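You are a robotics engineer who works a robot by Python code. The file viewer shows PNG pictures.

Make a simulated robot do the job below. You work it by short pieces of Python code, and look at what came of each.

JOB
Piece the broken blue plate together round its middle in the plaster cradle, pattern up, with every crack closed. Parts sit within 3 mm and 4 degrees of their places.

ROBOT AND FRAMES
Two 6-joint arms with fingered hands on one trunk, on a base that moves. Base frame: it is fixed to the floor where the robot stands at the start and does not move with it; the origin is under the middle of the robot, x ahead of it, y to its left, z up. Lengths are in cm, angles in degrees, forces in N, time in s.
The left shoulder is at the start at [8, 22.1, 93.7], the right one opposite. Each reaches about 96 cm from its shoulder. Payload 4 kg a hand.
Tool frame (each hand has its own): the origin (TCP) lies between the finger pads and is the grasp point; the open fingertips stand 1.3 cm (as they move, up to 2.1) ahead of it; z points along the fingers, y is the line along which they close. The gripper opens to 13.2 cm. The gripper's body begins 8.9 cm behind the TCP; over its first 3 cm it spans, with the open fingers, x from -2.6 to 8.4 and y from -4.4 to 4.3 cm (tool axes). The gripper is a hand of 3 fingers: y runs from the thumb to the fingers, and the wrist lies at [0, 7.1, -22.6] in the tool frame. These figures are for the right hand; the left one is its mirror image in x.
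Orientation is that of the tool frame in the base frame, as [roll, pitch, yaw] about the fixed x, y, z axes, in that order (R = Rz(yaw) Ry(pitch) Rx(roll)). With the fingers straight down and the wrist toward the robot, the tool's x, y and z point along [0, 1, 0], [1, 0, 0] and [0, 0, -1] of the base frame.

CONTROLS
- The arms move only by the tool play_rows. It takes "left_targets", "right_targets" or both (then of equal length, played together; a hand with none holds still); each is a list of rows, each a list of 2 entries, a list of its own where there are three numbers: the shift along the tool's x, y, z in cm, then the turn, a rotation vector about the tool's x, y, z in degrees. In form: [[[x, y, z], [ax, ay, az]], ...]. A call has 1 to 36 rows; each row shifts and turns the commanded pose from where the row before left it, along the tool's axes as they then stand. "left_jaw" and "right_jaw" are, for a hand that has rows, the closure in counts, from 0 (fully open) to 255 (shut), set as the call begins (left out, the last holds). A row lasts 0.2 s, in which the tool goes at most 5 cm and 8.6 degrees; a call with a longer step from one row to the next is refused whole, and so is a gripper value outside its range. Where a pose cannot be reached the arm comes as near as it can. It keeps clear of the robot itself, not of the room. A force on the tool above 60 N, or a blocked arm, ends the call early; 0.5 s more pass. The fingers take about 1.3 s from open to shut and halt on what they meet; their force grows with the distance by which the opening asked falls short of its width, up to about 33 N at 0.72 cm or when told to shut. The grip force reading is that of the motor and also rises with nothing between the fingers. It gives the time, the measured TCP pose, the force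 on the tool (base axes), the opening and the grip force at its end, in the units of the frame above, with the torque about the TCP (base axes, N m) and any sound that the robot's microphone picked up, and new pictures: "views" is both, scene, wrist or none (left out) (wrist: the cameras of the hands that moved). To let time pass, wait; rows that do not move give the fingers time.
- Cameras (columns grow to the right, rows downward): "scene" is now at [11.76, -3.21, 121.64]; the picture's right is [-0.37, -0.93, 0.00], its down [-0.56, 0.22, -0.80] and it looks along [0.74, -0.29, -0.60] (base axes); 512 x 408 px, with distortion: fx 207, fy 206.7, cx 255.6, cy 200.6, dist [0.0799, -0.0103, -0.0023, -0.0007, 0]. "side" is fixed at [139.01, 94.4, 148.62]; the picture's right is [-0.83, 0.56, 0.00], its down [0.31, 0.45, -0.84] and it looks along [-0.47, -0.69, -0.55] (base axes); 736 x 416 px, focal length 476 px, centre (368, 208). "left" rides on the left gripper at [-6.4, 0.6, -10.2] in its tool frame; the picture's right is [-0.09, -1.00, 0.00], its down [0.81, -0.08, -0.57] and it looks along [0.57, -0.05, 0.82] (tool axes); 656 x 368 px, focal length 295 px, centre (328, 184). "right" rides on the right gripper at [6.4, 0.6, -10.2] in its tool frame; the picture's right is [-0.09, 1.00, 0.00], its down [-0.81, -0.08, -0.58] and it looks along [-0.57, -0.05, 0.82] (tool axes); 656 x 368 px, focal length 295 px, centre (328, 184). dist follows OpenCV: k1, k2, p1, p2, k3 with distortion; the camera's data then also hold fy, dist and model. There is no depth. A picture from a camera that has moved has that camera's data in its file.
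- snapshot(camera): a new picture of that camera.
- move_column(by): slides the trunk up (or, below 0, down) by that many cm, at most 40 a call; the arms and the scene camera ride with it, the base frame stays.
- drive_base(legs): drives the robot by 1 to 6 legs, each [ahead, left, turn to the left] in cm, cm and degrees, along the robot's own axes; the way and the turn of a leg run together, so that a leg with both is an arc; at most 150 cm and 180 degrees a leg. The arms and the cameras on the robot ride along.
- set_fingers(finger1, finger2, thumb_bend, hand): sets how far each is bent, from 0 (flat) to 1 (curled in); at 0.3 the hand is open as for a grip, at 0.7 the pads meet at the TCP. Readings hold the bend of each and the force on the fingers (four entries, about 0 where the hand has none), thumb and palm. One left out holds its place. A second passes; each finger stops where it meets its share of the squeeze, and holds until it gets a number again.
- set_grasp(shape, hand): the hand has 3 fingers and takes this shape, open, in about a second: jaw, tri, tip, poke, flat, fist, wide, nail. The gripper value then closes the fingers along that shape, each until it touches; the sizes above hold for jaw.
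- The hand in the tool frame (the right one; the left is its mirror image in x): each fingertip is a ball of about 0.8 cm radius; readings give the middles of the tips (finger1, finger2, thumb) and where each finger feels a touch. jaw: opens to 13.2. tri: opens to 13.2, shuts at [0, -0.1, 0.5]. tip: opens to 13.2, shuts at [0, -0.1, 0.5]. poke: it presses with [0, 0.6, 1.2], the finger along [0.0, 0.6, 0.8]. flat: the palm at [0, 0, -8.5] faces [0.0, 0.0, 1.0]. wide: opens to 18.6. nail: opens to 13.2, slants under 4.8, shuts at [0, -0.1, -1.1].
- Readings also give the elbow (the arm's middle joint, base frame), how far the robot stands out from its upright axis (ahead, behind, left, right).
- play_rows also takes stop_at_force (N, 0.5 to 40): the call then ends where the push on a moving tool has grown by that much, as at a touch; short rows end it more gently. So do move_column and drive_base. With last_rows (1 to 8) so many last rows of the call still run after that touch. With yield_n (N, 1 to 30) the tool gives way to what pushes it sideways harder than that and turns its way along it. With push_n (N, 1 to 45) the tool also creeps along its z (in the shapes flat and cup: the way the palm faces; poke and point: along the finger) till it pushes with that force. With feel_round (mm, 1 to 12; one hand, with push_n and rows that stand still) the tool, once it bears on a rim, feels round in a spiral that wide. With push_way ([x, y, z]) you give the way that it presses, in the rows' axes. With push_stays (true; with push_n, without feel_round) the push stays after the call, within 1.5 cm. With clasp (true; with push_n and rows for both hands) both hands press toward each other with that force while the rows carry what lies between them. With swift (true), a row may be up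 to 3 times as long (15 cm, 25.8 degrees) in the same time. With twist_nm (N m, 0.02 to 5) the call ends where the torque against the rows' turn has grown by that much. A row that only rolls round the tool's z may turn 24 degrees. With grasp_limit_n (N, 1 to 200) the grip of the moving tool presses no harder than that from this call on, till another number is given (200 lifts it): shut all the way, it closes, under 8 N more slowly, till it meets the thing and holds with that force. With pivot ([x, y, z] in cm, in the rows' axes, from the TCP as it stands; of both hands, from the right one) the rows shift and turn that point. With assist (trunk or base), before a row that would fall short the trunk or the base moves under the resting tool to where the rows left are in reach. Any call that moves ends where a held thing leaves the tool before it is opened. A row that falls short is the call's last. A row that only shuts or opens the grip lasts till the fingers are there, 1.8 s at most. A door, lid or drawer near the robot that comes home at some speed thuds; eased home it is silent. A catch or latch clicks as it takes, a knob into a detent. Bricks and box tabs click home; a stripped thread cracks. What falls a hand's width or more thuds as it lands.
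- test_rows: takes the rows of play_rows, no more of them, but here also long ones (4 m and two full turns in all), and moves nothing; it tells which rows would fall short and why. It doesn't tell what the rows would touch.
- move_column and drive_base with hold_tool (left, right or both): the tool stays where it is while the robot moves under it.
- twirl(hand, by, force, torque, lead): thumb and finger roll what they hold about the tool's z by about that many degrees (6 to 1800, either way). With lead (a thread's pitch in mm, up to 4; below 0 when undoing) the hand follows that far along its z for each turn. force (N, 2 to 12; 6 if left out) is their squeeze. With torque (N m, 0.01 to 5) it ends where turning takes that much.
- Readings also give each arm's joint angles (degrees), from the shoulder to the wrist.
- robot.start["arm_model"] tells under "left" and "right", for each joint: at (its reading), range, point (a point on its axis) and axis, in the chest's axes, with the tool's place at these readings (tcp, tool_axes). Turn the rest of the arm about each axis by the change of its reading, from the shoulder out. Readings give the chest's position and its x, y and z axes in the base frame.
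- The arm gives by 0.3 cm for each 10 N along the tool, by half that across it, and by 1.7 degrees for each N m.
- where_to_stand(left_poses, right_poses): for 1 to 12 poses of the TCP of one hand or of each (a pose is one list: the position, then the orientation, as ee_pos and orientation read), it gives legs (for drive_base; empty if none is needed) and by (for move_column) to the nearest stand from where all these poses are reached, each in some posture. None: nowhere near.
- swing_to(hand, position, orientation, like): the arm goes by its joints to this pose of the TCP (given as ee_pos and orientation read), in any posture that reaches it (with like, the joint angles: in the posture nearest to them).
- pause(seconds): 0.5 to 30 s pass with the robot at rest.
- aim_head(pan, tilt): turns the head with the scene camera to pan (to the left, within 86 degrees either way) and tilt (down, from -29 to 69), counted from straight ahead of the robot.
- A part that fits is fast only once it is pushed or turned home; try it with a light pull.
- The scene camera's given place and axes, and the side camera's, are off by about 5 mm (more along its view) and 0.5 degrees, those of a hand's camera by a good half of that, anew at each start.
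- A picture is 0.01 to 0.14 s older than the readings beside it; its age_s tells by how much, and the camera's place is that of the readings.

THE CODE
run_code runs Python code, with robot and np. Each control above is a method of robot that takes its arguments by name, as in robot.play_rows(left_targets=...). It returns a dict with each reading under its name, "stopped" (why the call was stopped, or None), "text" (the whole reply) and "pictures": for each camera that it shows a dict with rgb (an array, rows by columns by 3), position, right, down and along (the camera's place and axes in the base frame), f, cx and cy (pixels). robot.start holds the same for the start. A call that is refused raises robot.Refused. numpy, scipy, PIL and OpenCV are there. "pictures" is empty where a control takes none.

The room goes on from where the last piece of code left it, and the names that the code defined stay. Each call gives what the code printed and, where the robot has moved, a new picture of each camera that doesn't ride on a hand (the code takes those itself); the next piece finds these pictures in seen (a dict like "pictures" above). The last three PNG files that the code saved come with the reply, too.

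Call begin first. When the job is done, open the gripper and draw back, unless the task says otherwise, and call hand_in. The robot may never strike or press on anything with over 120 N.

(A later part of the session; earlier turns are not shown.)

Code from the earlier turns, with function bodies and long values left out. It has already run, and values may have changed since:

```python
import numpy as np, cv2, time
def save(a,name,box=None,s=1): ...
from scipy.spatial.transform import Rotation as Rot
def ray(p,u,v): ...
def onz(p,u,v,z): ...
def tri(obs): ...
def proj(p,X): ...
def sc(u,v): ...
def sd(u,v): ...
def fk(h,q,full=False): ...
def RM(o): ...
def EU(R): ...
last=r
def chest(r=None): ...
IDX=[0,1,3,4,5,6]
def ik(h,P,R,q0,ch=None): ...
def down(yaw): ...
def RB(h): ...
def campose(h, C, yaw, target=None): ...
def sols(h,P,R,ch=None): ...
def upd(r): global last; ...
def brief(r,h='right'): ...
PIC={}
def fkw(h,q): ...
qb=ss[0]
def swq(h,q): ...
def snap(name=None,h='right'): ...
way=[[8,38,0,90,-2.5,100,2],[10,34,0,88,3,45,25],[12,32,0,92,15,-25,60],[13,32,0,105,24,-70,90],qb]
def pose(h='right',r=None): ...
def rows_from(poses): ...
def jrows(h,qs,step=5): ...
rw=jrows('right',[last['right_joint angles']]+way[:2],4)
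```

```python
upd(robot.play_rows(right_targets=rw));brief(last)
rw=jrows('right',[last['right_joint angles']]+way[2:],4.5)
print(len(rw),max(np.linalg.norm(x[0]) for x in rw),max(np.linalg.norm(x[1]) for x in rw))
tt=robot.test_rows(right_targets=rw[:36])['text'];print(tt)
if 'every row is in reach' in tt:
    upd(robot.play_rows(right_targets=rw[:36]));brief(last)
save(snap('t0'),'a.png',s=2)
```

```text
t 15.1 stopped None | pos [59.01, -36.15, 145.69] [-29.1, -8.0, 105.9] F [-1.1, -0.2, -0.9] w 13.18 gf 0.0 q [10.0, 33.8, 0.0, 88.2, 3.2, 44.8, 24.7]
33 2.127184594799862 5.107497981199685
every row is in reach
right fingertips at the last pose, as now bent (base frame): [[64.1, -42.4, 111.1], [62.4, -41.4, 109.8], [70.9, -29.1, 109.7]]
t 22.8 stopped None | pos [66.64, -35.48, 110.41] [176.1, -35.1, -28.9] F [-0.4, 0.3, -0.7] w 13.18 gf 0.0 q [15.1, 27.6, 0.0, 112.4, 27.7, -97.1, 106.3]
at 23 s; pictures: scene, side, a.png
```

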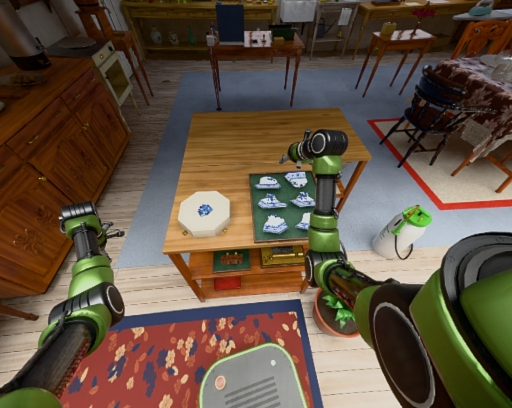

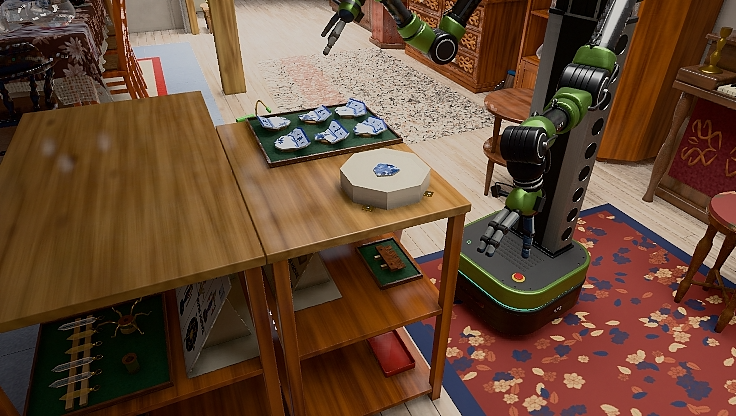

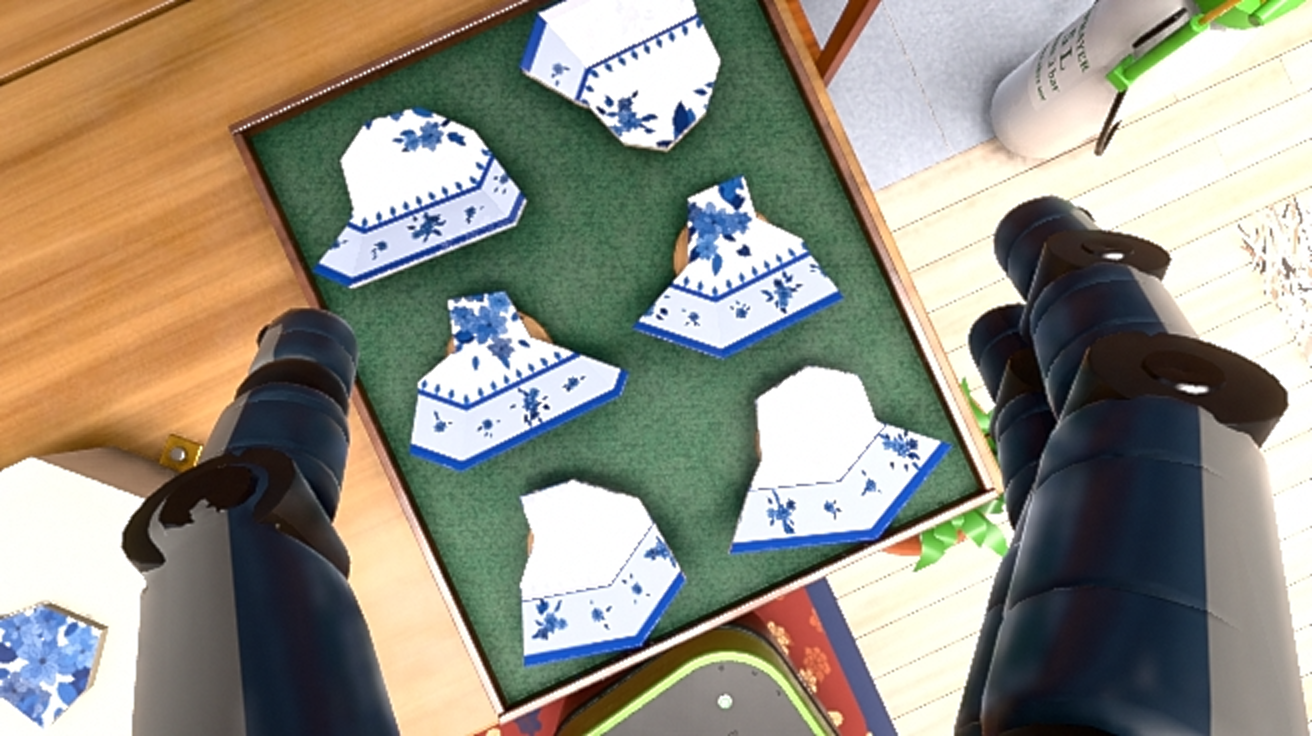

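```python
from scipy.spatial.transform import Slerp
def line(P0,R0,P1,R1,dl=2.5,da=6,nmin=1):
    ang=np.degrees(Rot.from_matrix(R0.T@R1).magnitude());n=max(nmin,int(np.ceil(max(np.linalg.norm(P1-P0)/dl,ang/da))))
    sl=Slerp([0,1],Rot.from_matrix([R0,R1]))
    return [(P0+(P1-P0)*s,sl(s).as_matrix()) for s in np.linspace(0,1,n+1)]
def go(P,R=None,h='right',dl=2.5,da=6,quiet=False,test=True,hold=0,**kw):
    P0,R0=pose(h);P=np.array(P,float);R=R0 if R is None else R
    rw=rows_from(line(P0,R0,P,R,dl,da))+[[[0,0,0],[0,0,0]]]*hold
    if test:
        tt=robot.test_rows(**{h+'_targets':rows_from([(P0,R0),(P,R)]) if len(rw)>36 else rw})['text']
        if 'every row is in reach' not in tt: raise RuntimeError(tt)
    for i in range(0,len(rw),36):
        upd(robot.play_rows(**{h+'_targets':rw[i:i+36]},**kw))
        if last['stopped']: break
    if not quiet or last['stopped']: brief(last,h)
    return last
def look(name,Cc,yaw,target=None,h='right'):
    P,R=campose(h,np.array(Cc,float),yaw,target);go(P,R,h,hold=2);return snap(name,h)
save(look('c0',(71,3,122),-30),'a.png',s=2)
save(look('c1',(71,4,108),-30),'b.png',s=2)
```

```text
t 26.7 stopped None | pos [71.41, 2.66, 109.96] [176.3, -35.0, -28.6] F [1.0, 0.5, 0.3] w 13.18 gf 0.1 q [-28.2, 38.8, 0.0, 90.5, -3.8, -80.6, 134.0]
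t 28.7 stopped None | pos [71.58, 3.73, 96.02] [176.0, -35.0, -29.0] F [-0.2, -1.0, 0.5] w 13.18 gf 0.0 q [-29.1, 31.1, 0.0, 78.8, -5.4, -61.5, 136.7]
at 29 s; pictures: scene, side, a.png, b.png
```

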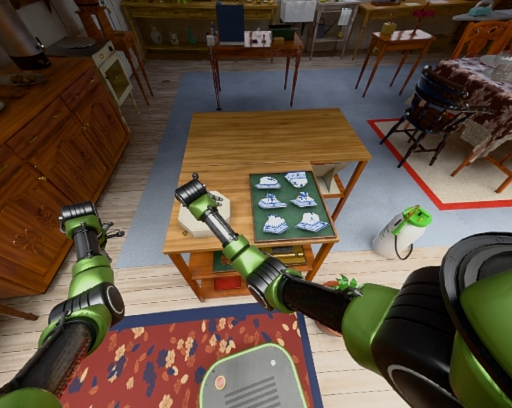

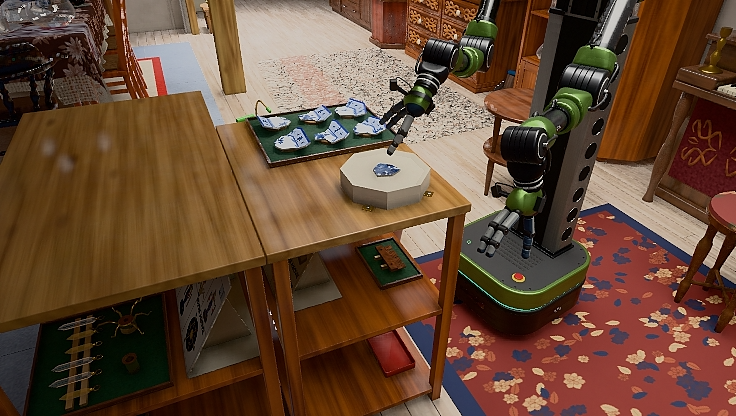

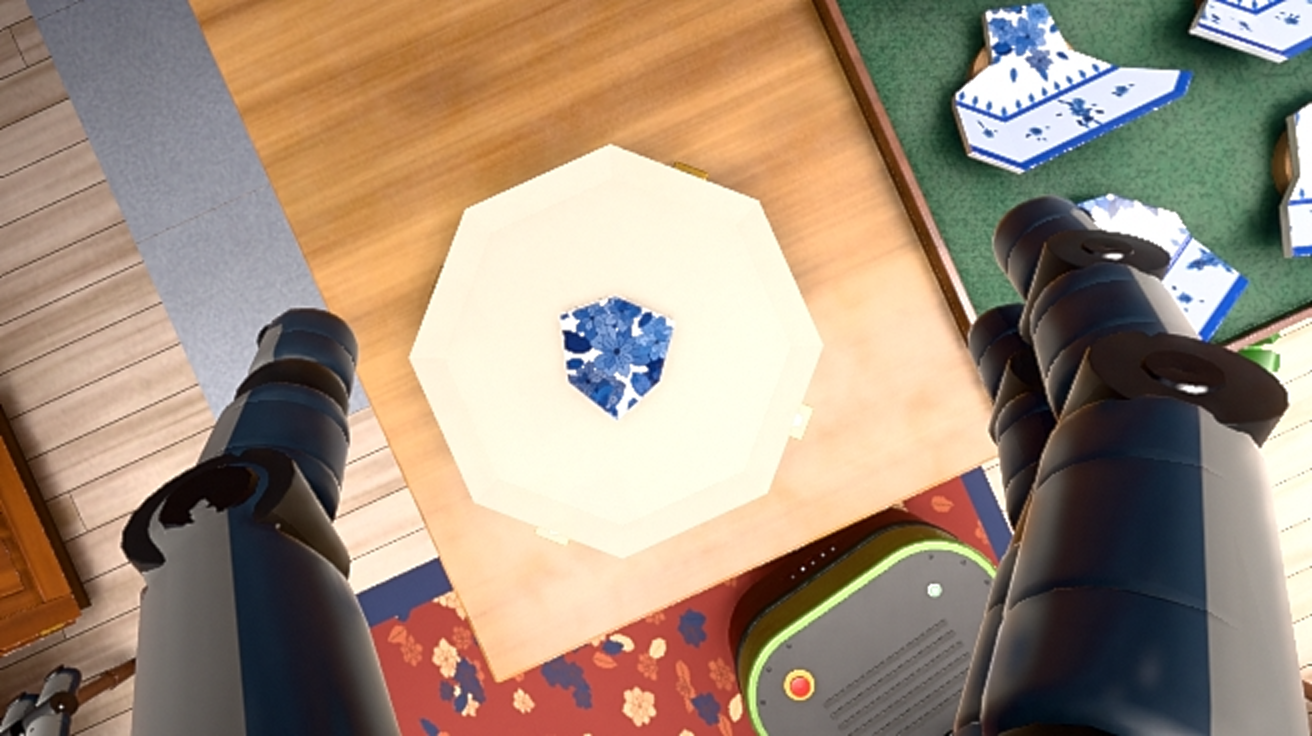

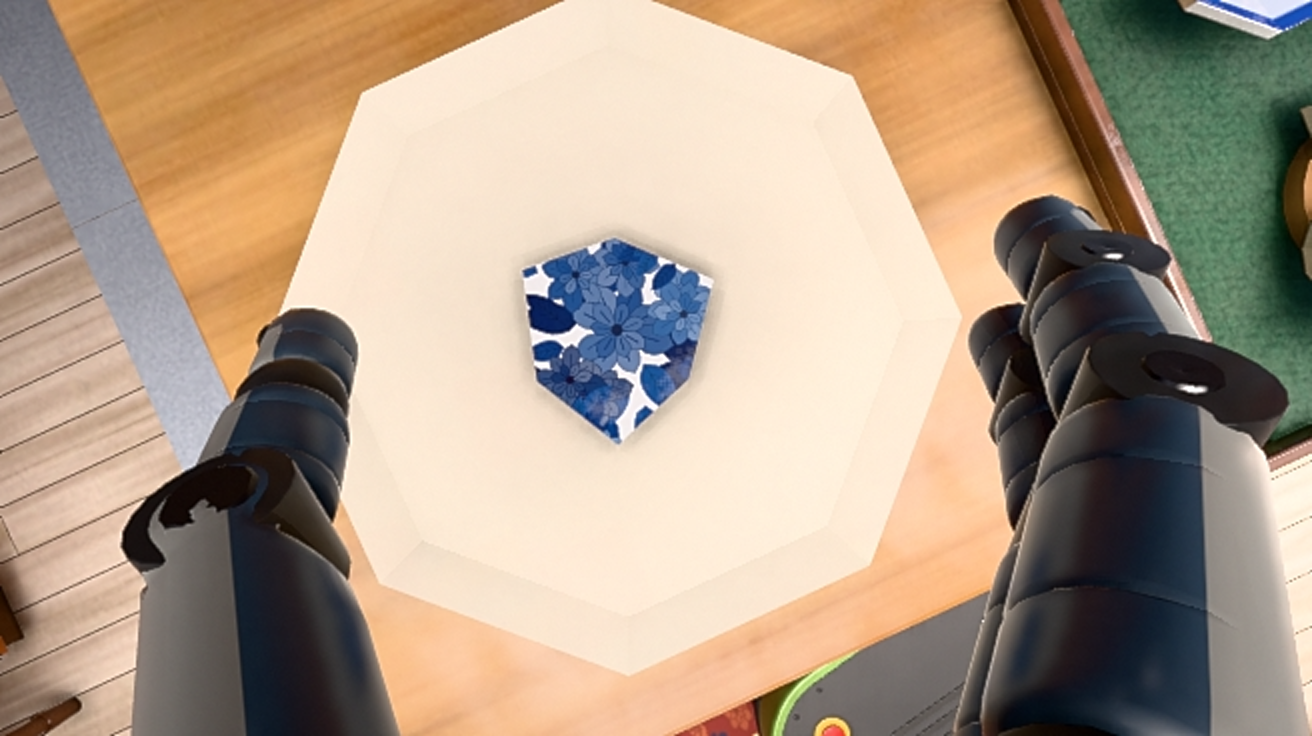

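```python
look('c2',(66,-10,106),-30,(72,5,87))
look('c3',(76,-8,108),-30,(72,5,87))
look('c4',(62,-5,108),-60,(72,5,87))
save(PIC['c2'],'a.png',s=2);save(PIC['c3'],'b.png',s=2);save(PIC['c4'],'c.png',s=2)
for n,(u,v) in dict(A=(425,195),B=(510,380),C=(595,570),D=(625,55),E=(735,270),F=(830,460)).items():
    print(n,onz(PIC['t0'],u/2,v/2,85))
```

```text
t 31.0 stopped None | pos [69.45, -3.22, 96.84] [-144.3, -15.2, -58.8] F [0.5, 0.2, -0.1] w 13.18 gf 0.1 q [-15.7, 12.2, 0.0, 100.1, 18.9, -37.8, 146.4]
t 32.6 stopped None | pos [74.56, -2.14, 97.7] [-164.4, -7.4, -42.3] F [-0.5, -1.0, -0.7] w 13.18 gf 0.0 q [-12.2, 33.5, 0.0, 79.1, 28.1, -63.4, 139.4]
Traceback (most recent call last):
  File "code14", line 4, in <module>
    look('c4',(62,-5,108),-60,(72,5,87))
    ~~~~^^^^^^^^^^^^^^^^^^^^^^^^^^^^^^^^
  File "code13", line 19, in look
    P,R=campose(h,np.array(Cc,float),yaw,target);go(P,R,h,hold=2);return snap(name,h)
                                                 ~~^^^^^^^^^^^^^^
  File "code13", line 12, in go
    if 'every row is in reach' not in tt: raise RuntimeError(tt)
                                          ^^^^^^^^^^^^^^^^^^^^^^
RuntimeError: right hand would fall short: row 5, 6, 7 (row 5: joint 6 at its end (1 is at the shoulder); short by 0.6 cm and 3.0 degrees; another posture of the arm reaches the last pose; with assist the robot looks for a place from which the rows are in reach)
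right fingertips at the last pose, as now bent (base frame): [[61.0, -4.0, 94.4], [60.7, -1.7, 93.7], [73.5, 0.7, 101.0]]
at 33 s; pictures: scene, side
```

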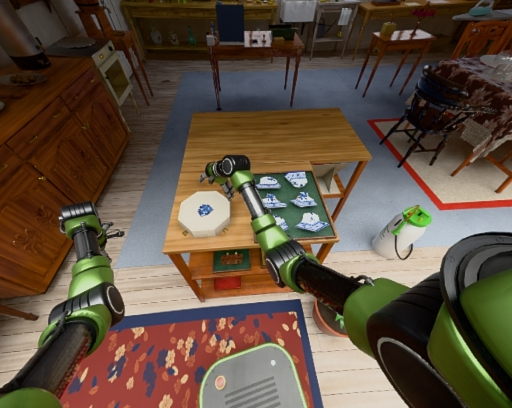

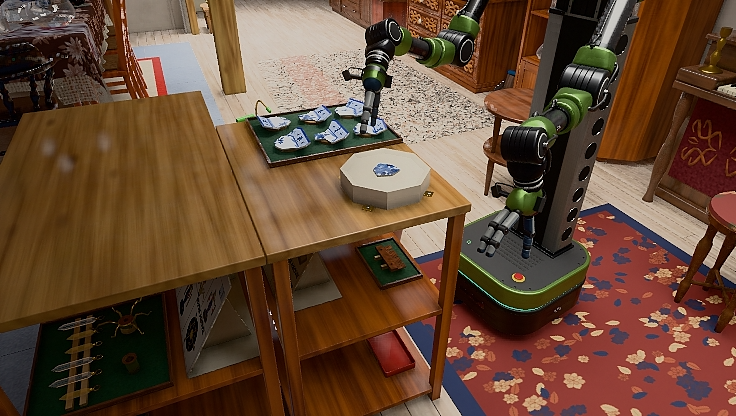

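```python
save(PIC['c2'],'a.png',s=2);save(PIC['c3'],'b.png',s=2)
SH={}
for n,(u,v) in dict(A=(425,195),B=(510,380),C=(595,570),D=(625,55),E=(735,270),F=(830,460)).items():
    SH[n]=onz(PIC['t0'],u/2,v/2,85);print(n,SH[n])
```

```text
A [ 83.73 -29.7   85.  ]
B [ 71.04 -27.32  85.  ]
C [ 58.13 -24.76  85.  ]
D [ 83.66 -45.2   85.  ]
E [ 68.48 -42.98  85.  ]
F [ 55.18 -40.91  85.  ]
at 33 s; pictures: a.png, b.png
```

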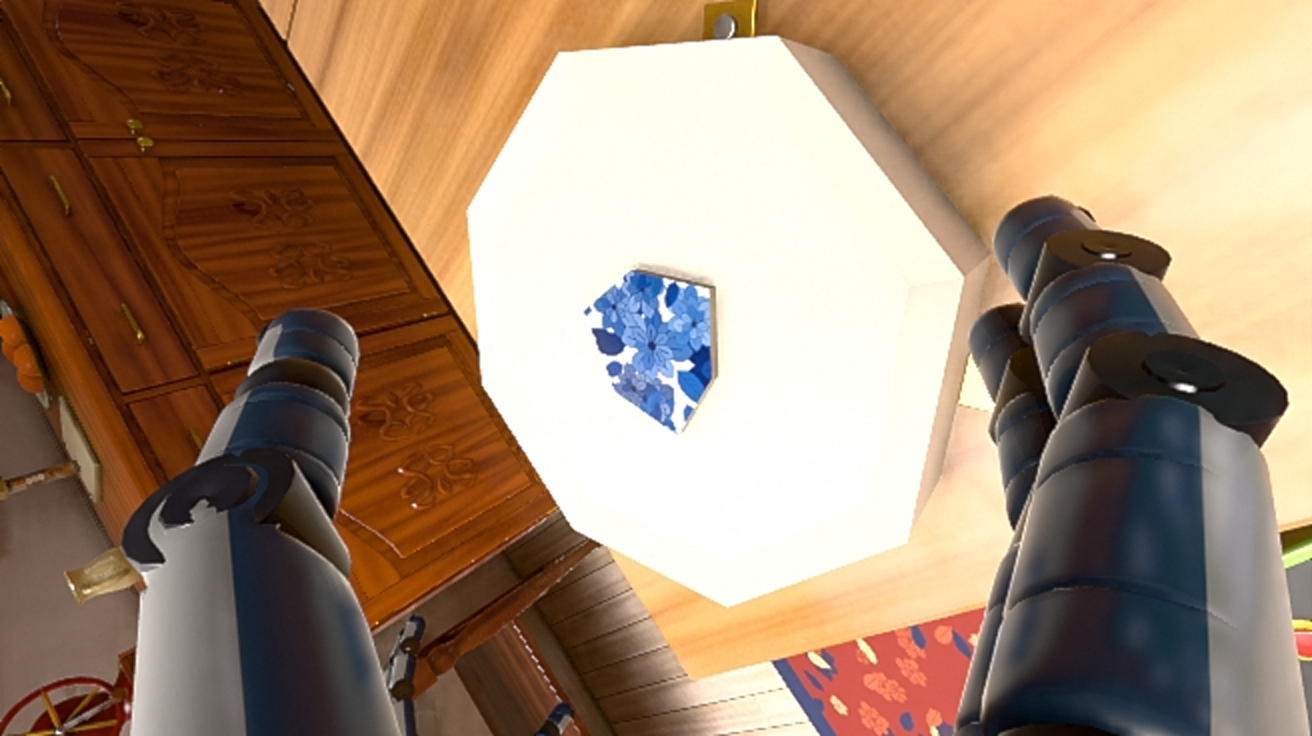

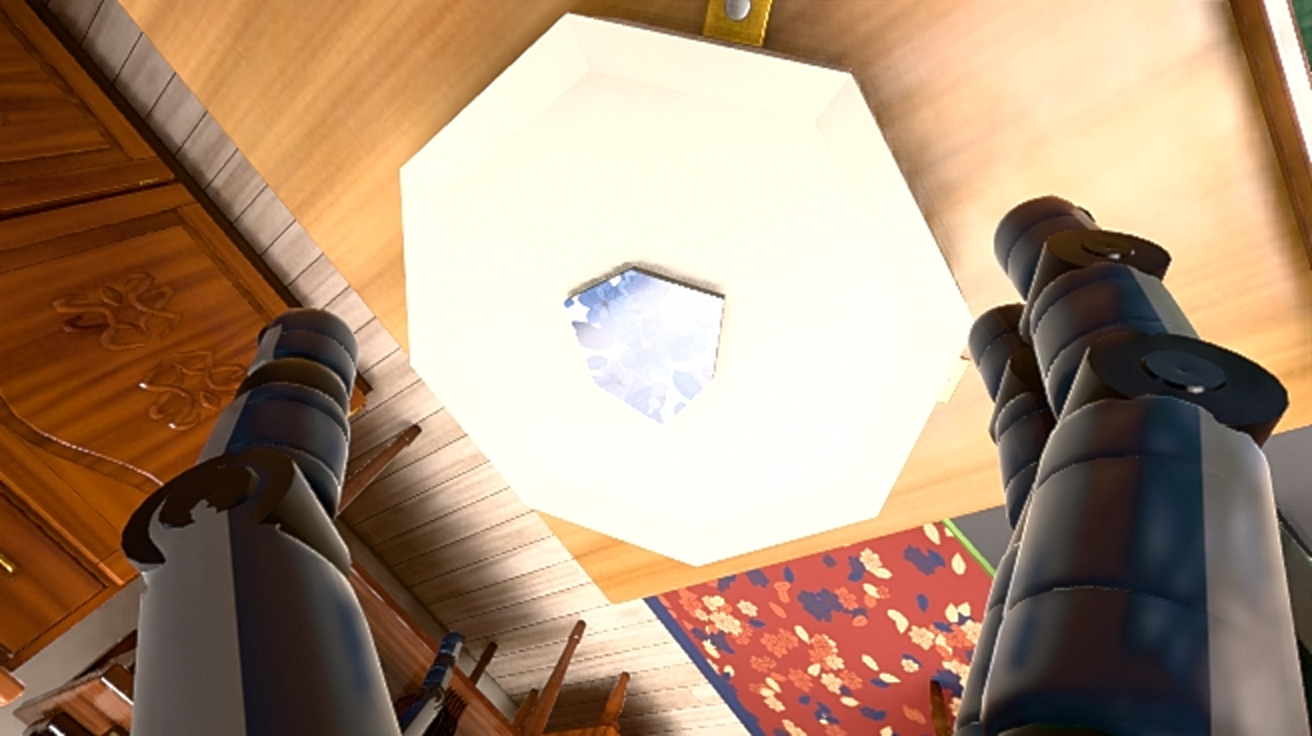

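```python
def T2(d): return tri([(PIC[k],u/2-.25,v/2-.25) for k,(u,v) in d.items()])
outer=[dict(c0=(612,144),c2=(558,52),c3=(569,13)),dict(c0=(759,199),c1=(853,75),c2=(778,36),c3=(851,72)),dict(c0=(823,346),c1=(961,317),c2=(964,276)),
 dict(c0=(769,493),c1=(871,566),c2=(909,541),c3=(878,515)),dict(c0=(623,558),c1=(629,676),c2=(728,606),c3=(697,566)),dict(c0=(473,505),c1=(380,583),c2=(574,529),c3=(527,505)),
 dict(c0=(409,357),c2=(481,380),c3=(410,363)),dict(c0=(466,209),c1=(362,93),c2=(467,211),c3=(400,169))]
OC=[]
for d in outer: X,e=T2(d);OC.append(X);print(X,e)
OC=np.array(OC);print(OC.mean(0),np.linalg.norm(OC[:,:2]-OC.mean(0)[:2],axis=1),np.degrees(np.arctan2(*(OC-OC.mean(0))[:,1::-1].T)))
for d in [dict(c1=(815,122),c3=(817,124)),dict(c1=(903,320),c2=(910,286)),dict(c1=(608,45),c3=(588,72))]: X,e=T2(d);print('inner',X,e,np.linalg.norm((X-OC.mean(0))[:2]))
mid=[dict(c0=(616,296),c1=(616,237),c2=(634,269),c3=(632,267)),dict(c0=(675,322),c1=(714,280),c2=(711,287),c3=(724,297)),dict(c0=(659,382),c1=(689,383),c2=(713,378)),
dict(c0=(617,420),c1=(620,445),c2=(678,433),c3=(662,425)),dict(c0=(569,381),c1=(537,381)),dict(c0=(560,314),c1=(522,269),c2=(584,312),c3=(564,302))]
for d in mid: print('mid',*T2(d))
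go(pose()[0]+[0,0,6],quiet=True)
for n in 'CBADEF':
    X=SH[n];look(n+'1',X+[-2,0,20],-30,X)
im=[cv2.resize(PIC[n+'1']['rgb'][20:340,180:480],None,fx=2,fy=2,interpolation=cv2.INTER_CUBIC) for n in 'ABCDEF']
save(np.hstack(im[:3]),'a.png');save(np.hstack(im[3:]),'b.png')
```

```text
[83.28 -2.29 87.15] [0.08, 0.05, 0.09]
[75.62 -7.53 87.08] [0.13, 0.11, 0.17, 0.07]
[66.41 -5.71 86.99] [0.08, 0.09, 0.12]
[61.11  1.96 87.02] [0.09, 0.02, 0.09, 0.04]
[62.91 11.22 87.03] [0.11, 0.04, 0.09, 0.07]
[70.66 16.66 86.92] [0.05, 0.12, 0.1, 0.1]
[79.95 14.67 87.09] [0.05, 0.07, 0.1]
[85.12  6.95 87.15] [0.05, 0.11, 0.11, 0.1]
[73.13  4.49 87.05] [12.2  12.28 12.22 12.29 12.24 12.42 12.25 12.24] [ -33.75  -78.31 -123.36 -168.11  146.64  101.5    56.17   11.61]
inner [75.15 -5.83 86.54] [0.09, 0.09] 10.518967074076473
inner [67.34 -4.29 86.26] [0.12, 0.12] 10.517088180765889
inner [81.82 -1.3  86.55] [0.07, 0.07] 10.43720774614643
mid [75.9   2.62 86.59] [0.09, 0.13, 0.14, 0.07]
mid [72.61  0.61 86.61] [0.09, 0.09, 0.1, 0.07]
mid [70.2   3.49 86.67] [0.09, 0.05, 0.06]
mid [69.81  6.84 86.71] [0.07, 0.05, 0.06, 0.02]
mid [73.4   7.85 86.87] [0.02, 0.02]
mid [76.85  6.   86.83] [0.13, 0.13, 0.18, 0.13]
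t 37.0 stopped None | pos [57.9, -25.42, 93.06] [-180.0, -40.2, -32.1] F [-0.5, -0.6, -0.1] w 13.18 gf 0.1 q [2.8, -4.2, 0.0, 119.3, 20.8, -64.5, 104.0]
t 38.7 stopped None | pos [70.56, -27.58, 93.24] [180.0, -40.1, -32.1] F [1.0, -0.1, -0.3] w 13.18 gf 0.1 q [4.8, 14.6, 0.0, 96.8, 23.1, -61.8, 100.6]
t 40.5 stopped None | pos [83.52, -29.97, 93.16] [180.0, -40.1, -32.1] F [-0.5, 0.7, 0.1] w 13.18 gf 0.1 q [6.0, 35.8, 0.0, 63.6, 27.5, -51.4, 93.2]
t 42.5 stopped None | pos [83.31, -45.72, 93.02] [179.8, -39.6, -31.9] F [-0.5, -0.2, 0.0] w 13.18 gf 0.1 q [20.4, 43.6, 0.0, 49.6, 40.5, -54.8, 74.4]
t 44.5 stopped None | pos [68.29, -43.23, 93.21] [-179.8, -40.1, -32.1] F [0.8, 0.1, -0.1] w 13.18 gf 0.0 q [24.0, 16.9, 0.0, 93.3, 37.3, -69.9, 82.9]
t 46.4 stopped None | pos [54.89, -41.17, 93.13] [179.8, -39.9, -32.2] F [-0.7, 0.4, 0.1] w 13.18 gf 0.1 q [29.5, -1.7, 0.0, 116.8, 39.3, -77.0, 82.5]
at 46 s; pictures: scene, side, a.png, b.png
```

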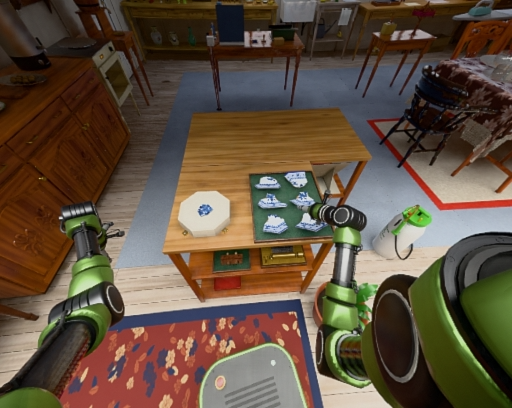

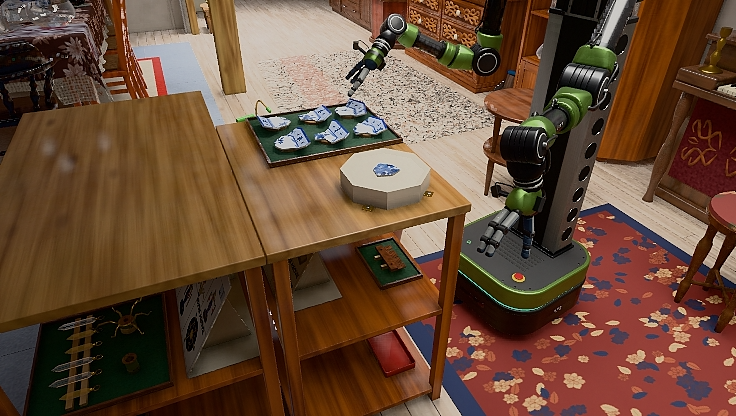

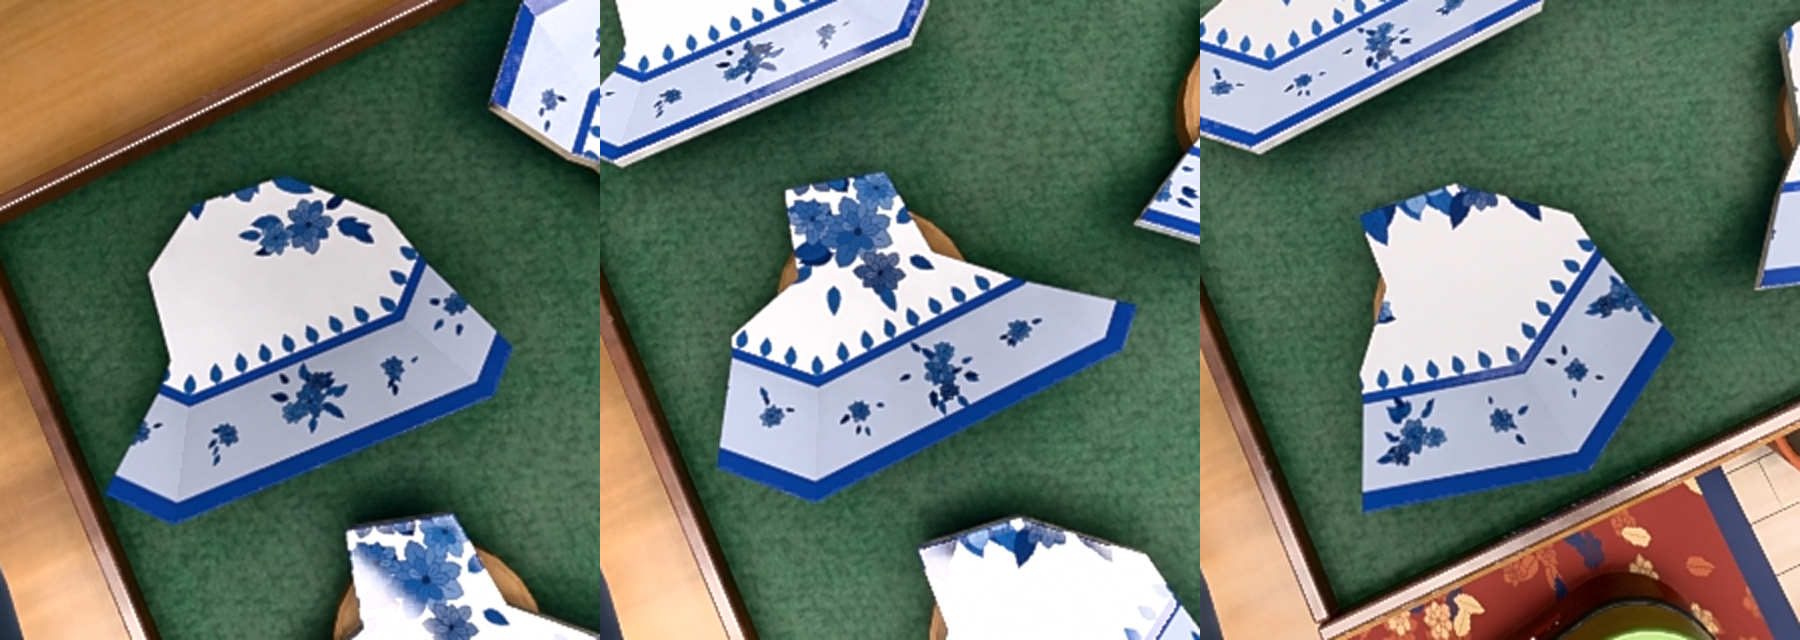

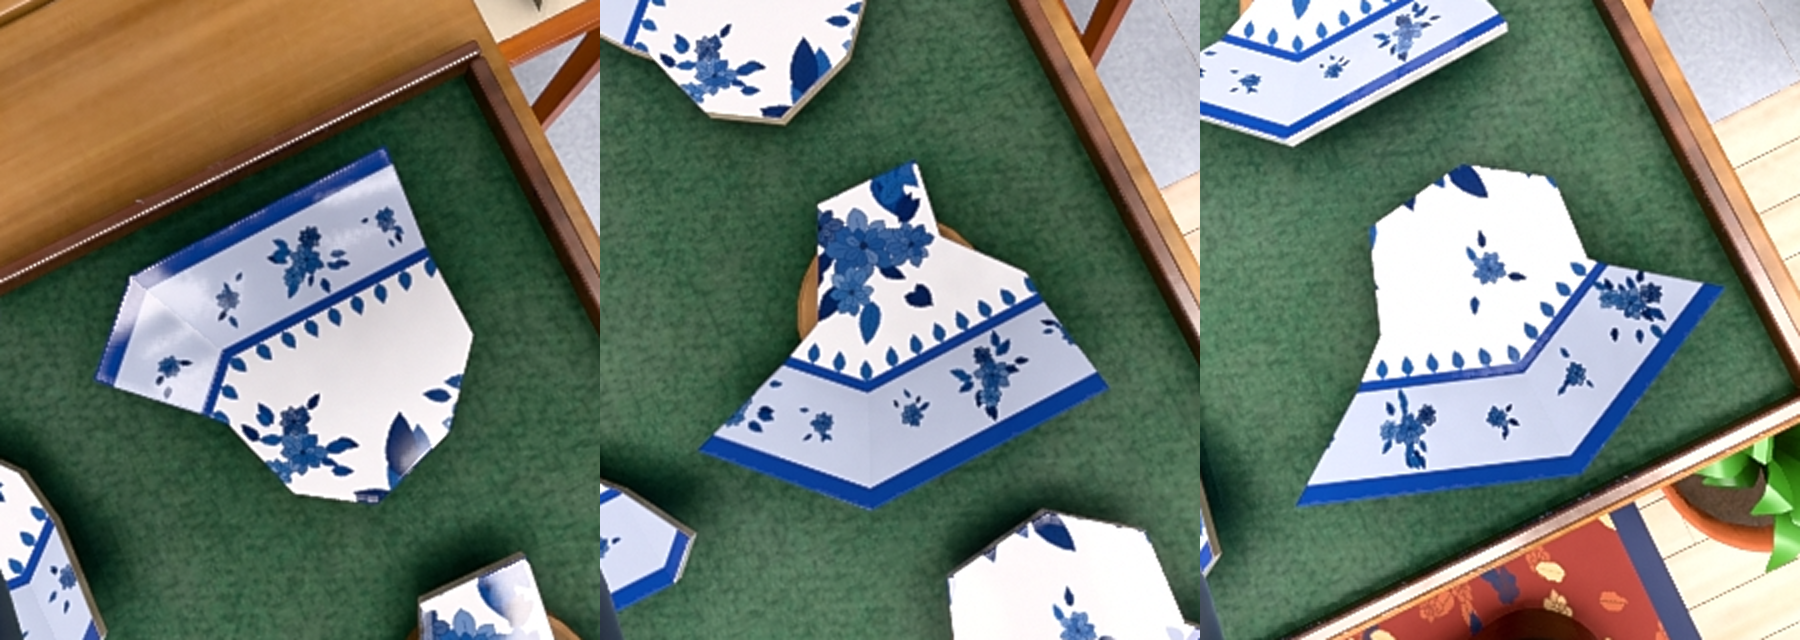

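```python
VP={'A':[(198,199),(148,273),(169,358),(106,492),(176,524),(492,398),(513,349),(425,259),(388,214),(283,176)],
'B':[(785,188),(797,281),(732,336),(717,466),(817,501),(1123,350),(1137,305),(1025,281),(930,250),(886,172)],
'C':[(1359,215),(1384,285),(1362,375),(1363,511),(1591,469),(1674,340),(1603,256),(1573,212),(1455,183)],
'D':[(384,502),(448,438),(473,335),(430,251),(386,148),(131,276),(96,380),(228,424),(291,492)],
'E':[(818,206),(817,322),(784,362),(698,450),(871,510),(1109,387),(1028,274),(940,236),(917,161)],
'F':[(1373,222),(1379,338),(1360,385),(1297,505),(1579,473),(1723,286),(1590,260),(1554,177),(1469,163)]}
def px(n,uv):
    off=600*('ABCDEF'.index(n)%3)
    return (uv[0]-off+.5)/2-.5+180,(uv[1]+.5)/2-.5+20
def TT(n,uv,t0uv): return tri([(PIC[n+'1'],*px(n,uv)),(PIC['t0'],t0uv[0]/2-.25,t0uv[1]/2-.25)])
for n,uv,t in [('A',(176,524),(350,288)),('A',(492,398),(516,222)),('A',(148,273),(341,160)),('A',(188,404),(365,232)),('A',(407,317),(481,187)),('A',(388,214),(473,130)),
 ('D',(131,276),(538,12)),('D',(473,335),(720,62)),('D',(222,352),(587,69)),('C',(1591,469),(641,646)),('C',(1363,511),(525,666)),('C',(1455,183),(574,479)),('F',(1579,473),(879,540)),('F',(1469,163),(812,365))]:
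    print(n,*TT(n,uv,t))
```

```text
A [ 81.08 -22.94  86.48] [0.02, 0.02]
A [ 78.52 -33.32  86.29] [0.16, 0.16]
A [ 88.53 -26.62  85.19] [0.06, 0.06]
A [ 84.05 -25.15  84.99] [0.08, 0.08]
A [ 82.05 -32.84  85.11] [0.06, 0.06]
A [ 85.3  -34.49  85.04] [0.09, 0.09]
D [ 88.23 -42.03  86.38] [0.06, 0.06]
D [ 80.02 -50.08  84.52] [0.03, 0.03]
D [ 84.67 -42.8   84.44] [0.03, 0.03]
C [ 52.97 -24.77  86.29] [0.09, 0.09]
C [ 55.99 -18.02  85.72] [0.03, 0.03]
C [ 63.55 -26.89  84.29] [0.05, 0.05]
F [ 50.05 -40.28  86.63] [0.02, 0.02]
F [ 60.7  -43.63  84.39] [0.03, 0.03]
at 46 s; pictures: none, as the robot has not moved
```

```python
RIM={'A':[3,4,5,6],'B':[3,4,5,6],'C':[3,4,5],'D':[4,5,6],'E':[3,4,5],'F':[3,4,5]}
W={}
for n in 'ABCDEF':
    W[n]=np.array([onz(PIC[n+'1'],*px(n,uv),86.3 if i in RIM[n] else 84.7) for i,uv in enumerate(VP[n])])
    d=np.roll(W[n],-1,0)-W[n];L=np.linalg.norm(d[:,:2],axis=1);a=np.degrees(np.arctan2(d[:,1],d[:,0]))
    print(n,'len',L,'\n  turn at end',((np.roll(a,-1)-a+180)%360-180).round())
MID=np.array([onz(PIC['c1'],d['c1'][0]/2-.25,d['c1'][1]/2-.25,86.7) for d in mid])
d=np.roll(MID,-1,0)-MID;print(MID,np.linalg.norm(d,axis=1))
ctr=OC.mean(0)
for i in range(6):
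    e=d[i,:2]/np.linalg.norm(d[i,:2]);nn=np.array([-e[1],e[0]]);print(i,'normal',np.degrees(np.arctan2(nn[1],nn[0])).round(1),'dist',(MID[i,:2]-ctr[:2])@nn)
```

```text
A len [ 3.18  3.12  4.56  2.46 10.6   1.66  3.99  2.03  3.94  3.13] 
  turn at end [ 49. -34.  86.  45.  44.  61.   1.  31.  36.  42.]
B len [ 3.41  3.    4.29  3.41 10.7   1.49  3.38  3.46  3.24  3.67] 
  turn at end [-58.  52.  70.  44.  45.  90.  -1. -42.  69.  90.]
C len [2.7  3.24 4.31 7.26 4.77 3.6  1.87 4.29 3.61] 
  turn at end [-33.  21.  93.  46.  66.  -0.  42.  33.  93.]
D len [3.03 3.57 3.22 3.45 9.25 3.54 4.3  3.14 3.13] 
  turn at end [ 31.  40.   2.  88.  46.  87. -26.  41.  50.]
E len [4.14 1.81 3.69 5.85 8.32 4.41 3.31 2.83 3.86] 
  turn at end [-40.   0. 111.  45.  92.  36. -49.  98.  66.]
F len [4.13 1.75 4.04 8.94 7.35 4.12 3.19 3.04 3.99] 
  turn at end [-25.  -0. 119.  45. 111. -51.  57.  42.  63.]
[[75.99  2.55 86.7 ]
 [72.67  0.57 86.7 ]
 [70.17  3.46 86.7 ]
 [69.79  6.79 86.7 ]
 [73.41  7.89 86.7 ]
 [77.02  5.99 86.7 ]] [3.87 3.83 3.35 3.78 4.08 3.59]
0 normal -59.2 dist 3.1320806224261455
1 normal -139.1 dist 2.915535289598457
2 normal -173.5 dist 3.0633471040162616
3 normal 106.9 dist 3.1728804658735723
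4 normal 62.2 dist 3.136655443174819
5 normal -16.6 dist 3.295401783666679
at 46 s; pictures: none, as the robot has not moved
```

```python
def R2(a): a=np.radians(a);return np.array([[np.cos(a),-np.sin(a)],[np.sin(a),np.cos(a)]])
CEN=OC.mean(0)[:2];PH=11.45   # corner direction of the cradle
CORN={'A':[4,5],'B':[4,5],'C':[4],'D':[5],'E':[4],'F':[4]}
INN={'A':(9,0),'B':(9,0),'C':(8,0),'D':(0,1),'E':(8,0),'F':(8,0)}
EDGE={'E':0,'C':1,'D':2,'B':3,'F':4,'A':5}
def kabsch(a,b):
    ca,cb=a.mean(0),b.mean(0);H=(a-ca).T@(b-cb);th=np.degrees(np.arctan2(H[0,1]-H[1,0],H[0,0]+H[1,1]));return th,cb-R2(th)@ca
TR={}
for n in 'ABCDEF':
    i,j=INN[n];k=EDGE[n];a=W[n][[i,j],:2];b=MID[[k,(k+1)%6],:2]
    th,t=kabsch(a,b);V=W[n][:,:2]@R2(th).T+t
    cc=V[CORN[n]]-CEN;ang=np.degrees(np.arctan2(cc[:,1],cc[:,0]));print(n,round(th,1),'corner r',np.linalg.norm(cc,axis=1),'ang',(ang-PH+22.5)%45-22.5)
    an=np.radians(np.round((ang-PH)/45)*45+PH)
    th,t=kabsch(np.vstack([a,W[n][CORN[n],:2]]),np.vstack([b,CEN+14.0*np.c_[np.cos(an),np.sin(an)]]));TR[n]=(th,t)
S=30;N=960
gy,gx=np.mgrid[:N,:N];X=CEN[0]+(N/2-gy)/S;Y=CEN[1]+(N/2-gx)/S
ap=np.max([(X-CEN[0])*np.cos(a)+(Y-CEN[1])*np.sin(a) for a in np.radians(PH+22.5+45*np.arange(8))],0)
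hh=np.clip(ap-9.6,0,None)*0.48
out=np.zeros((N,N,3),np.uint8)
def topx(V): return np.c_[N/2-(V[:,1]-CEN[1])*S,N/2-(V[:,0]-CEN[0])*S]
def paint(p,XYZ,V):
    uv=proj(p,XYZ).astype(np.float32);im=cv2.remap(p['rgb'],uv[...,0],uv[...,1],cv2.INTER_CUBIC)
    m=np.zeros((N,N),np.uint8);cv2.fillPoly(m,[topx(V).round().astype(np.int32)],1);out[m>0]=im[m>0]
paint(PIC['c1'],np.dstack([X,Y,X*0+86.7]),MID)
for n in 'ABCDEF':
    th,t=TR[n];Q=(np.dstack([X,Y])-t)@R2(th);V=W[n][:,:2]@R2(th).T+t
    paint(PIC[n+'1'],np.dstack([Q,84.7+hh]),V);cv2.putText(out,n,tuple(topx(V).mean(0).astype(int).tolist()),0,1,(255,0,0),2)
save(out,'a.png')
```

```text
A -174.9 corner r [14.31 14.19] ang [2.01 0.64]
B -45.0 corner r [14.   13.95] ang [0.93 0.95]
C 59.2 corner r [14.06] ang [0.49]
D 178.0 corner r [14.2] ang [-0.34]
E 133.0 corner r [14.09] ang [0.22]
F -112.6 corner r [14.03] ang [1.4]
at 46 s; pictures: a.png
```

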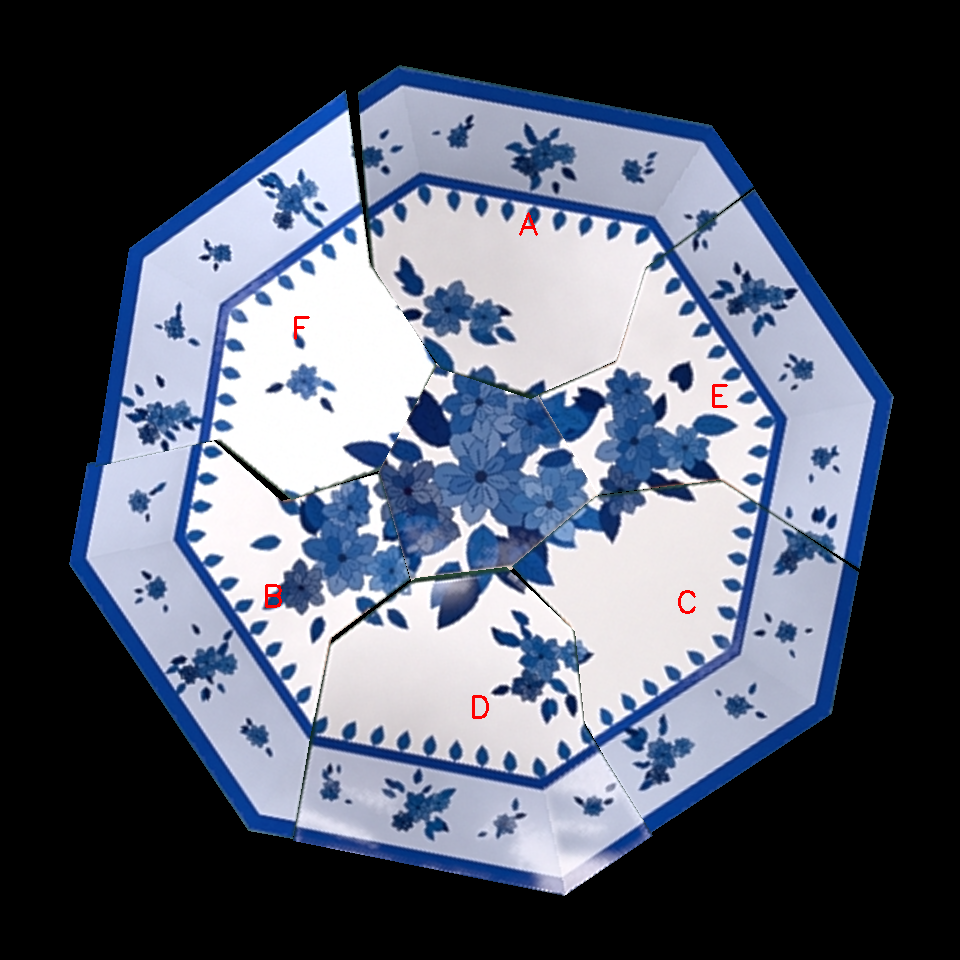

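```python
def pinchR(phi,s=25):
    p,s=np.radians(phi),np.radians(s)
    z=np.array([-np.cos(p)*np.cos(s),-np.sin(p)*np.cos(s),-np.sin(s)]);y=np.array([-np.cos(p)*np.sin(s),-np.sin(p)*np.sin(s),np.cos(s)])
    return np.stack([np.cross(y,z),y,z],1)
def u2(a): return np.array([np.cos(np.radians(a)),np.sin(np.radians(a))])
FAC={'A':PH-22.5,'E':PH-67.5,'C':PH-157.5,'D':PH+157.5,'B':PH+112.5,'F':PH+22.5}
for n in 'ABCDEF':
    th,t=TR[n];V=W[n][:,:2]@R2(th).T+t-CEN
    M=cv2.moments(V.astype(np.float32));com=np.array([M['m10'],M['m01']])/M['m00']
    print(n,'area',round(M['m00'],1),'com r,ang',np.linalg.norm(com).round(1),np.degrees(np.arctan2(com[1],com[0])).round(),'rim angs',np.degrees(np.arctan2(V[RIM[n],1],V[RIM[n],0])).round(),'th',round(th))
c,C=chest();print(c)
def sol2(h,P,R,ch):
    out=[]
    for g in [[0,40,0,60,0,-80,0],[0,40,0,60,10,-80,130],[0,40,0,60,-10,-80,-130]]:
        q,e=ik(h,P,R,g,ch)
        if e<.05 and not any(np.abs(q-o).max()<2 for o in out): out.append(q)
    return [q[IDX].round().astype(int).tolist() for q in out]
for off in [(0,0,0),(10,0,0),(10,0,10),(10,0,-10)]:
    ch=(c+off,C);print('offset',off)
    for k in range(8):
        phi=PH+22.5+45*k;P=np.r_[CEN+12.2*u2(phi),87.7]
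        print('  place',round(phi),'R',sol2('right',P,pinchR(phi),ch),'L',sol2('left',P,pinchR(phi),ch))
    print('  pickD',sol2('right',[88.5,-46,86],pinchR(-4),ch),'pickA',sol2('right',[80,-28,86],pinchR(166),ch),'pickF',sol2('right',[52,-43,86],pinchR(200),ch),'pickC',sol2('right',[55,-22,86],pinchR(156),ch))
```

```text
A area 95.6 com r,ang 8.9 -10.0 rim angs [-43. -33.  11.  18.] th -177
B area 84.3 com r,ang 9.2 117.0 rim angs [ 88. 101. 146. 152.] th -46
C area 83.4 com r,ang 8.8 -126.0 rim angs [-154. -124. -104.] th 59
D area 88.2 com r,ang 8.7 176.0 rim angs [ 153. -169. -154.] th 179
E area 79.0 com r,ang 9.1 -70.0 rim angs [-103.  -79.  -43.] th 133
F area 91.5 com r,ang 8.8 54.0 rim angs [19. 57. 88.] th -114
[  0.36  -0.01 137.02]
offset (0, 0, 0)
  place 34 R [] L []
  place 79 R [] L []
  place 124 R [] L [[8, 17, 82, 22, -88, -63]]
  place 169 R [[-42, 16, 84, -20, -84, 52]] L [[-18, 0, 104, -3, -79, 7]]
  place 214 R [[-14, 6, 97, 8, -79, -20]] L [[-40, 24, 72, -24, -89, 73]]
  place 259 R [[2, 37, 51, 25, -84, -83]] L []
  place 304 R [] L []
  place 349 R [] L []
  pickD [] pickA [[2, 28, 63, -6, -66, 13]] pickF [[44, 1, 100, 22, -90, -62]] pickC [[-13, -10, 111, -15, -81, 37]]
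offset (10, 0, 0)
  place 34 R [] L []
  place 79 R [] L [[11, 43, 39, 23, -92, -113]]
  place 124 R [[-53, 57, 12, -24, -79, 116]] L [[10, 2, 102, 23, -93, -63]]
  place 169 R [[-51, 5, 98, -22, -91, 60]] L [[-25, -14, 118, -6, -79, 13]]
  place 214 R [[-18, -9, 113, 7, -80, -15]] L [[-48, 12, 89, -25, -97, 78]]
  place 259 R [[3, 18, 81, 25, -95, -79]] L []
  place 304 R [] L []
  place 349 R [] L []
  pickD [] pickA [[2, 11, 88, -5, -74, 12]] pickF [[57, -9, 110, 24, -95, -73]] pickC [[-19, -25, 123, -17, -80, 43]]
offset (10, 0, 10)
  place 34 R [] L []
  place 79 R [] L []
  place 124 R [] L [[10, 2, 85, 23, -77, -70]]
  place 169 R [[-51, 6, 80, -23, -75, 66]] L [[-25, -14, 101, -6, -63, 15]]
  place 214 R [[-18, -9, 96, 7, -63, -18]] L [[-48, 13, 71, -25, -81, 85]]
  place 259 R [[3, 20, 61, 25, -79, -86]] L []
  place 304 R [] L []
  place 349 R [] L []
  pickD [] pickA [[2, 12, 69, -6, -57, 14]] pickF [[57, -8, 93, 25, -79, -80]] pickC [[-19, -23, 105, -19, -64, 49]]
offset (10, 0, -10)
  place 34 R [] L []
  place 79 R [] L [[11, 41, 60, 25, -109, -105]]
  place 124 R [[-53, 46, 50, -24, -104, 105]] L [[10, 6, 114, 24, -108, -56]]
  place 169 R [[-51, 9, 110, -23, -106, 53]] L [[-25, -10, 131, -6, -97, 12]]
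  place 214 R [[-18, -4, 126, 7, -97, -13]] L [[-48, 15, 102, -27, -111, 71]]
  place 259 R [[3, 21, 94, 26, -109, -72]] L [[-43, 60, 24, -21, -97, 122]]
  place 304 R [] L []
  place 349 R [] L []
  pickD [] pickA [[2, 13, 101, -5, -90, 11]] pickF [[57, -5, 124, 26, -110, -66]] pickC [[-19, -21, 137, -17, -97, 38]]
at 46 s; pictures: none, as the robot has not moved
```

```python
go(pose()[0]+[0,0,12],quiet=True)
def trylook(*a,**k):
    try: look(*a,**k);return True
    except RuntimeError as e: print(a[0],'no:',str(e)[:150]);return False
trylook('t1',(58,-40,116),-65,(68,-35,85))
trylook('t2',(72,-36,116),0,(72,-36,85))
trylook('t3',(62,-22,114),30,(68,-34,85))
trylook('t4',(52,-30,112),50,(68,-34,85))
trylook('t5',(45,-36,100),20,(62,-34,85))
for k,f in zip(['t3','t4','t5'],'abc'):
    if k in PIC: save(PIC[k],f+'.png',s=2)
```

```text
t 50.1 stopped None | pos [61.95, -38.85, 104.76] [-160.6, -30.5, -82.8] F [-0.3, -0.3, 0.1] w 13.18 gf 0.0 q [13.3, 11.7, 0.0, 120.2, 3.7, -67.9, 142.6]
t 53.2 stopped None | pos [72.55, -36.08, 104.02] [176.5, -35.0, 1.1] F [-0.9, -0.8, 0.7] w 13.18 gf 0.1 q [21.4, 33.7, 0.0, 88.8, 47.6, -100.6, 74.3]
t3 no: right hand would fall short: row 6, 7, 8 (row 6: joint 5 at its end (1 is at the shoulder); short by 1.5 cm and 5.0 degrees; the last pose is in reach
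t4 no: right hand would fall short: row 7, 8, 9, 10, 11, 12 (row 7: joint 5 at its end (1 is at the shoulder); short by 1.2 cm and 5.0 degrees; the last pose
t 55.5 stopped None | pos [54.39, -34.91, 92.59] [114.6, -75.1, 78.9] F [-0.3, 0.1, 0.0] w 13.18 gf 0.1 q [43.3, -3.8, 0.0, 95.7, 76.6, -96.2, -6.1]
at 56 s; pictures: scene, side, c.png
```

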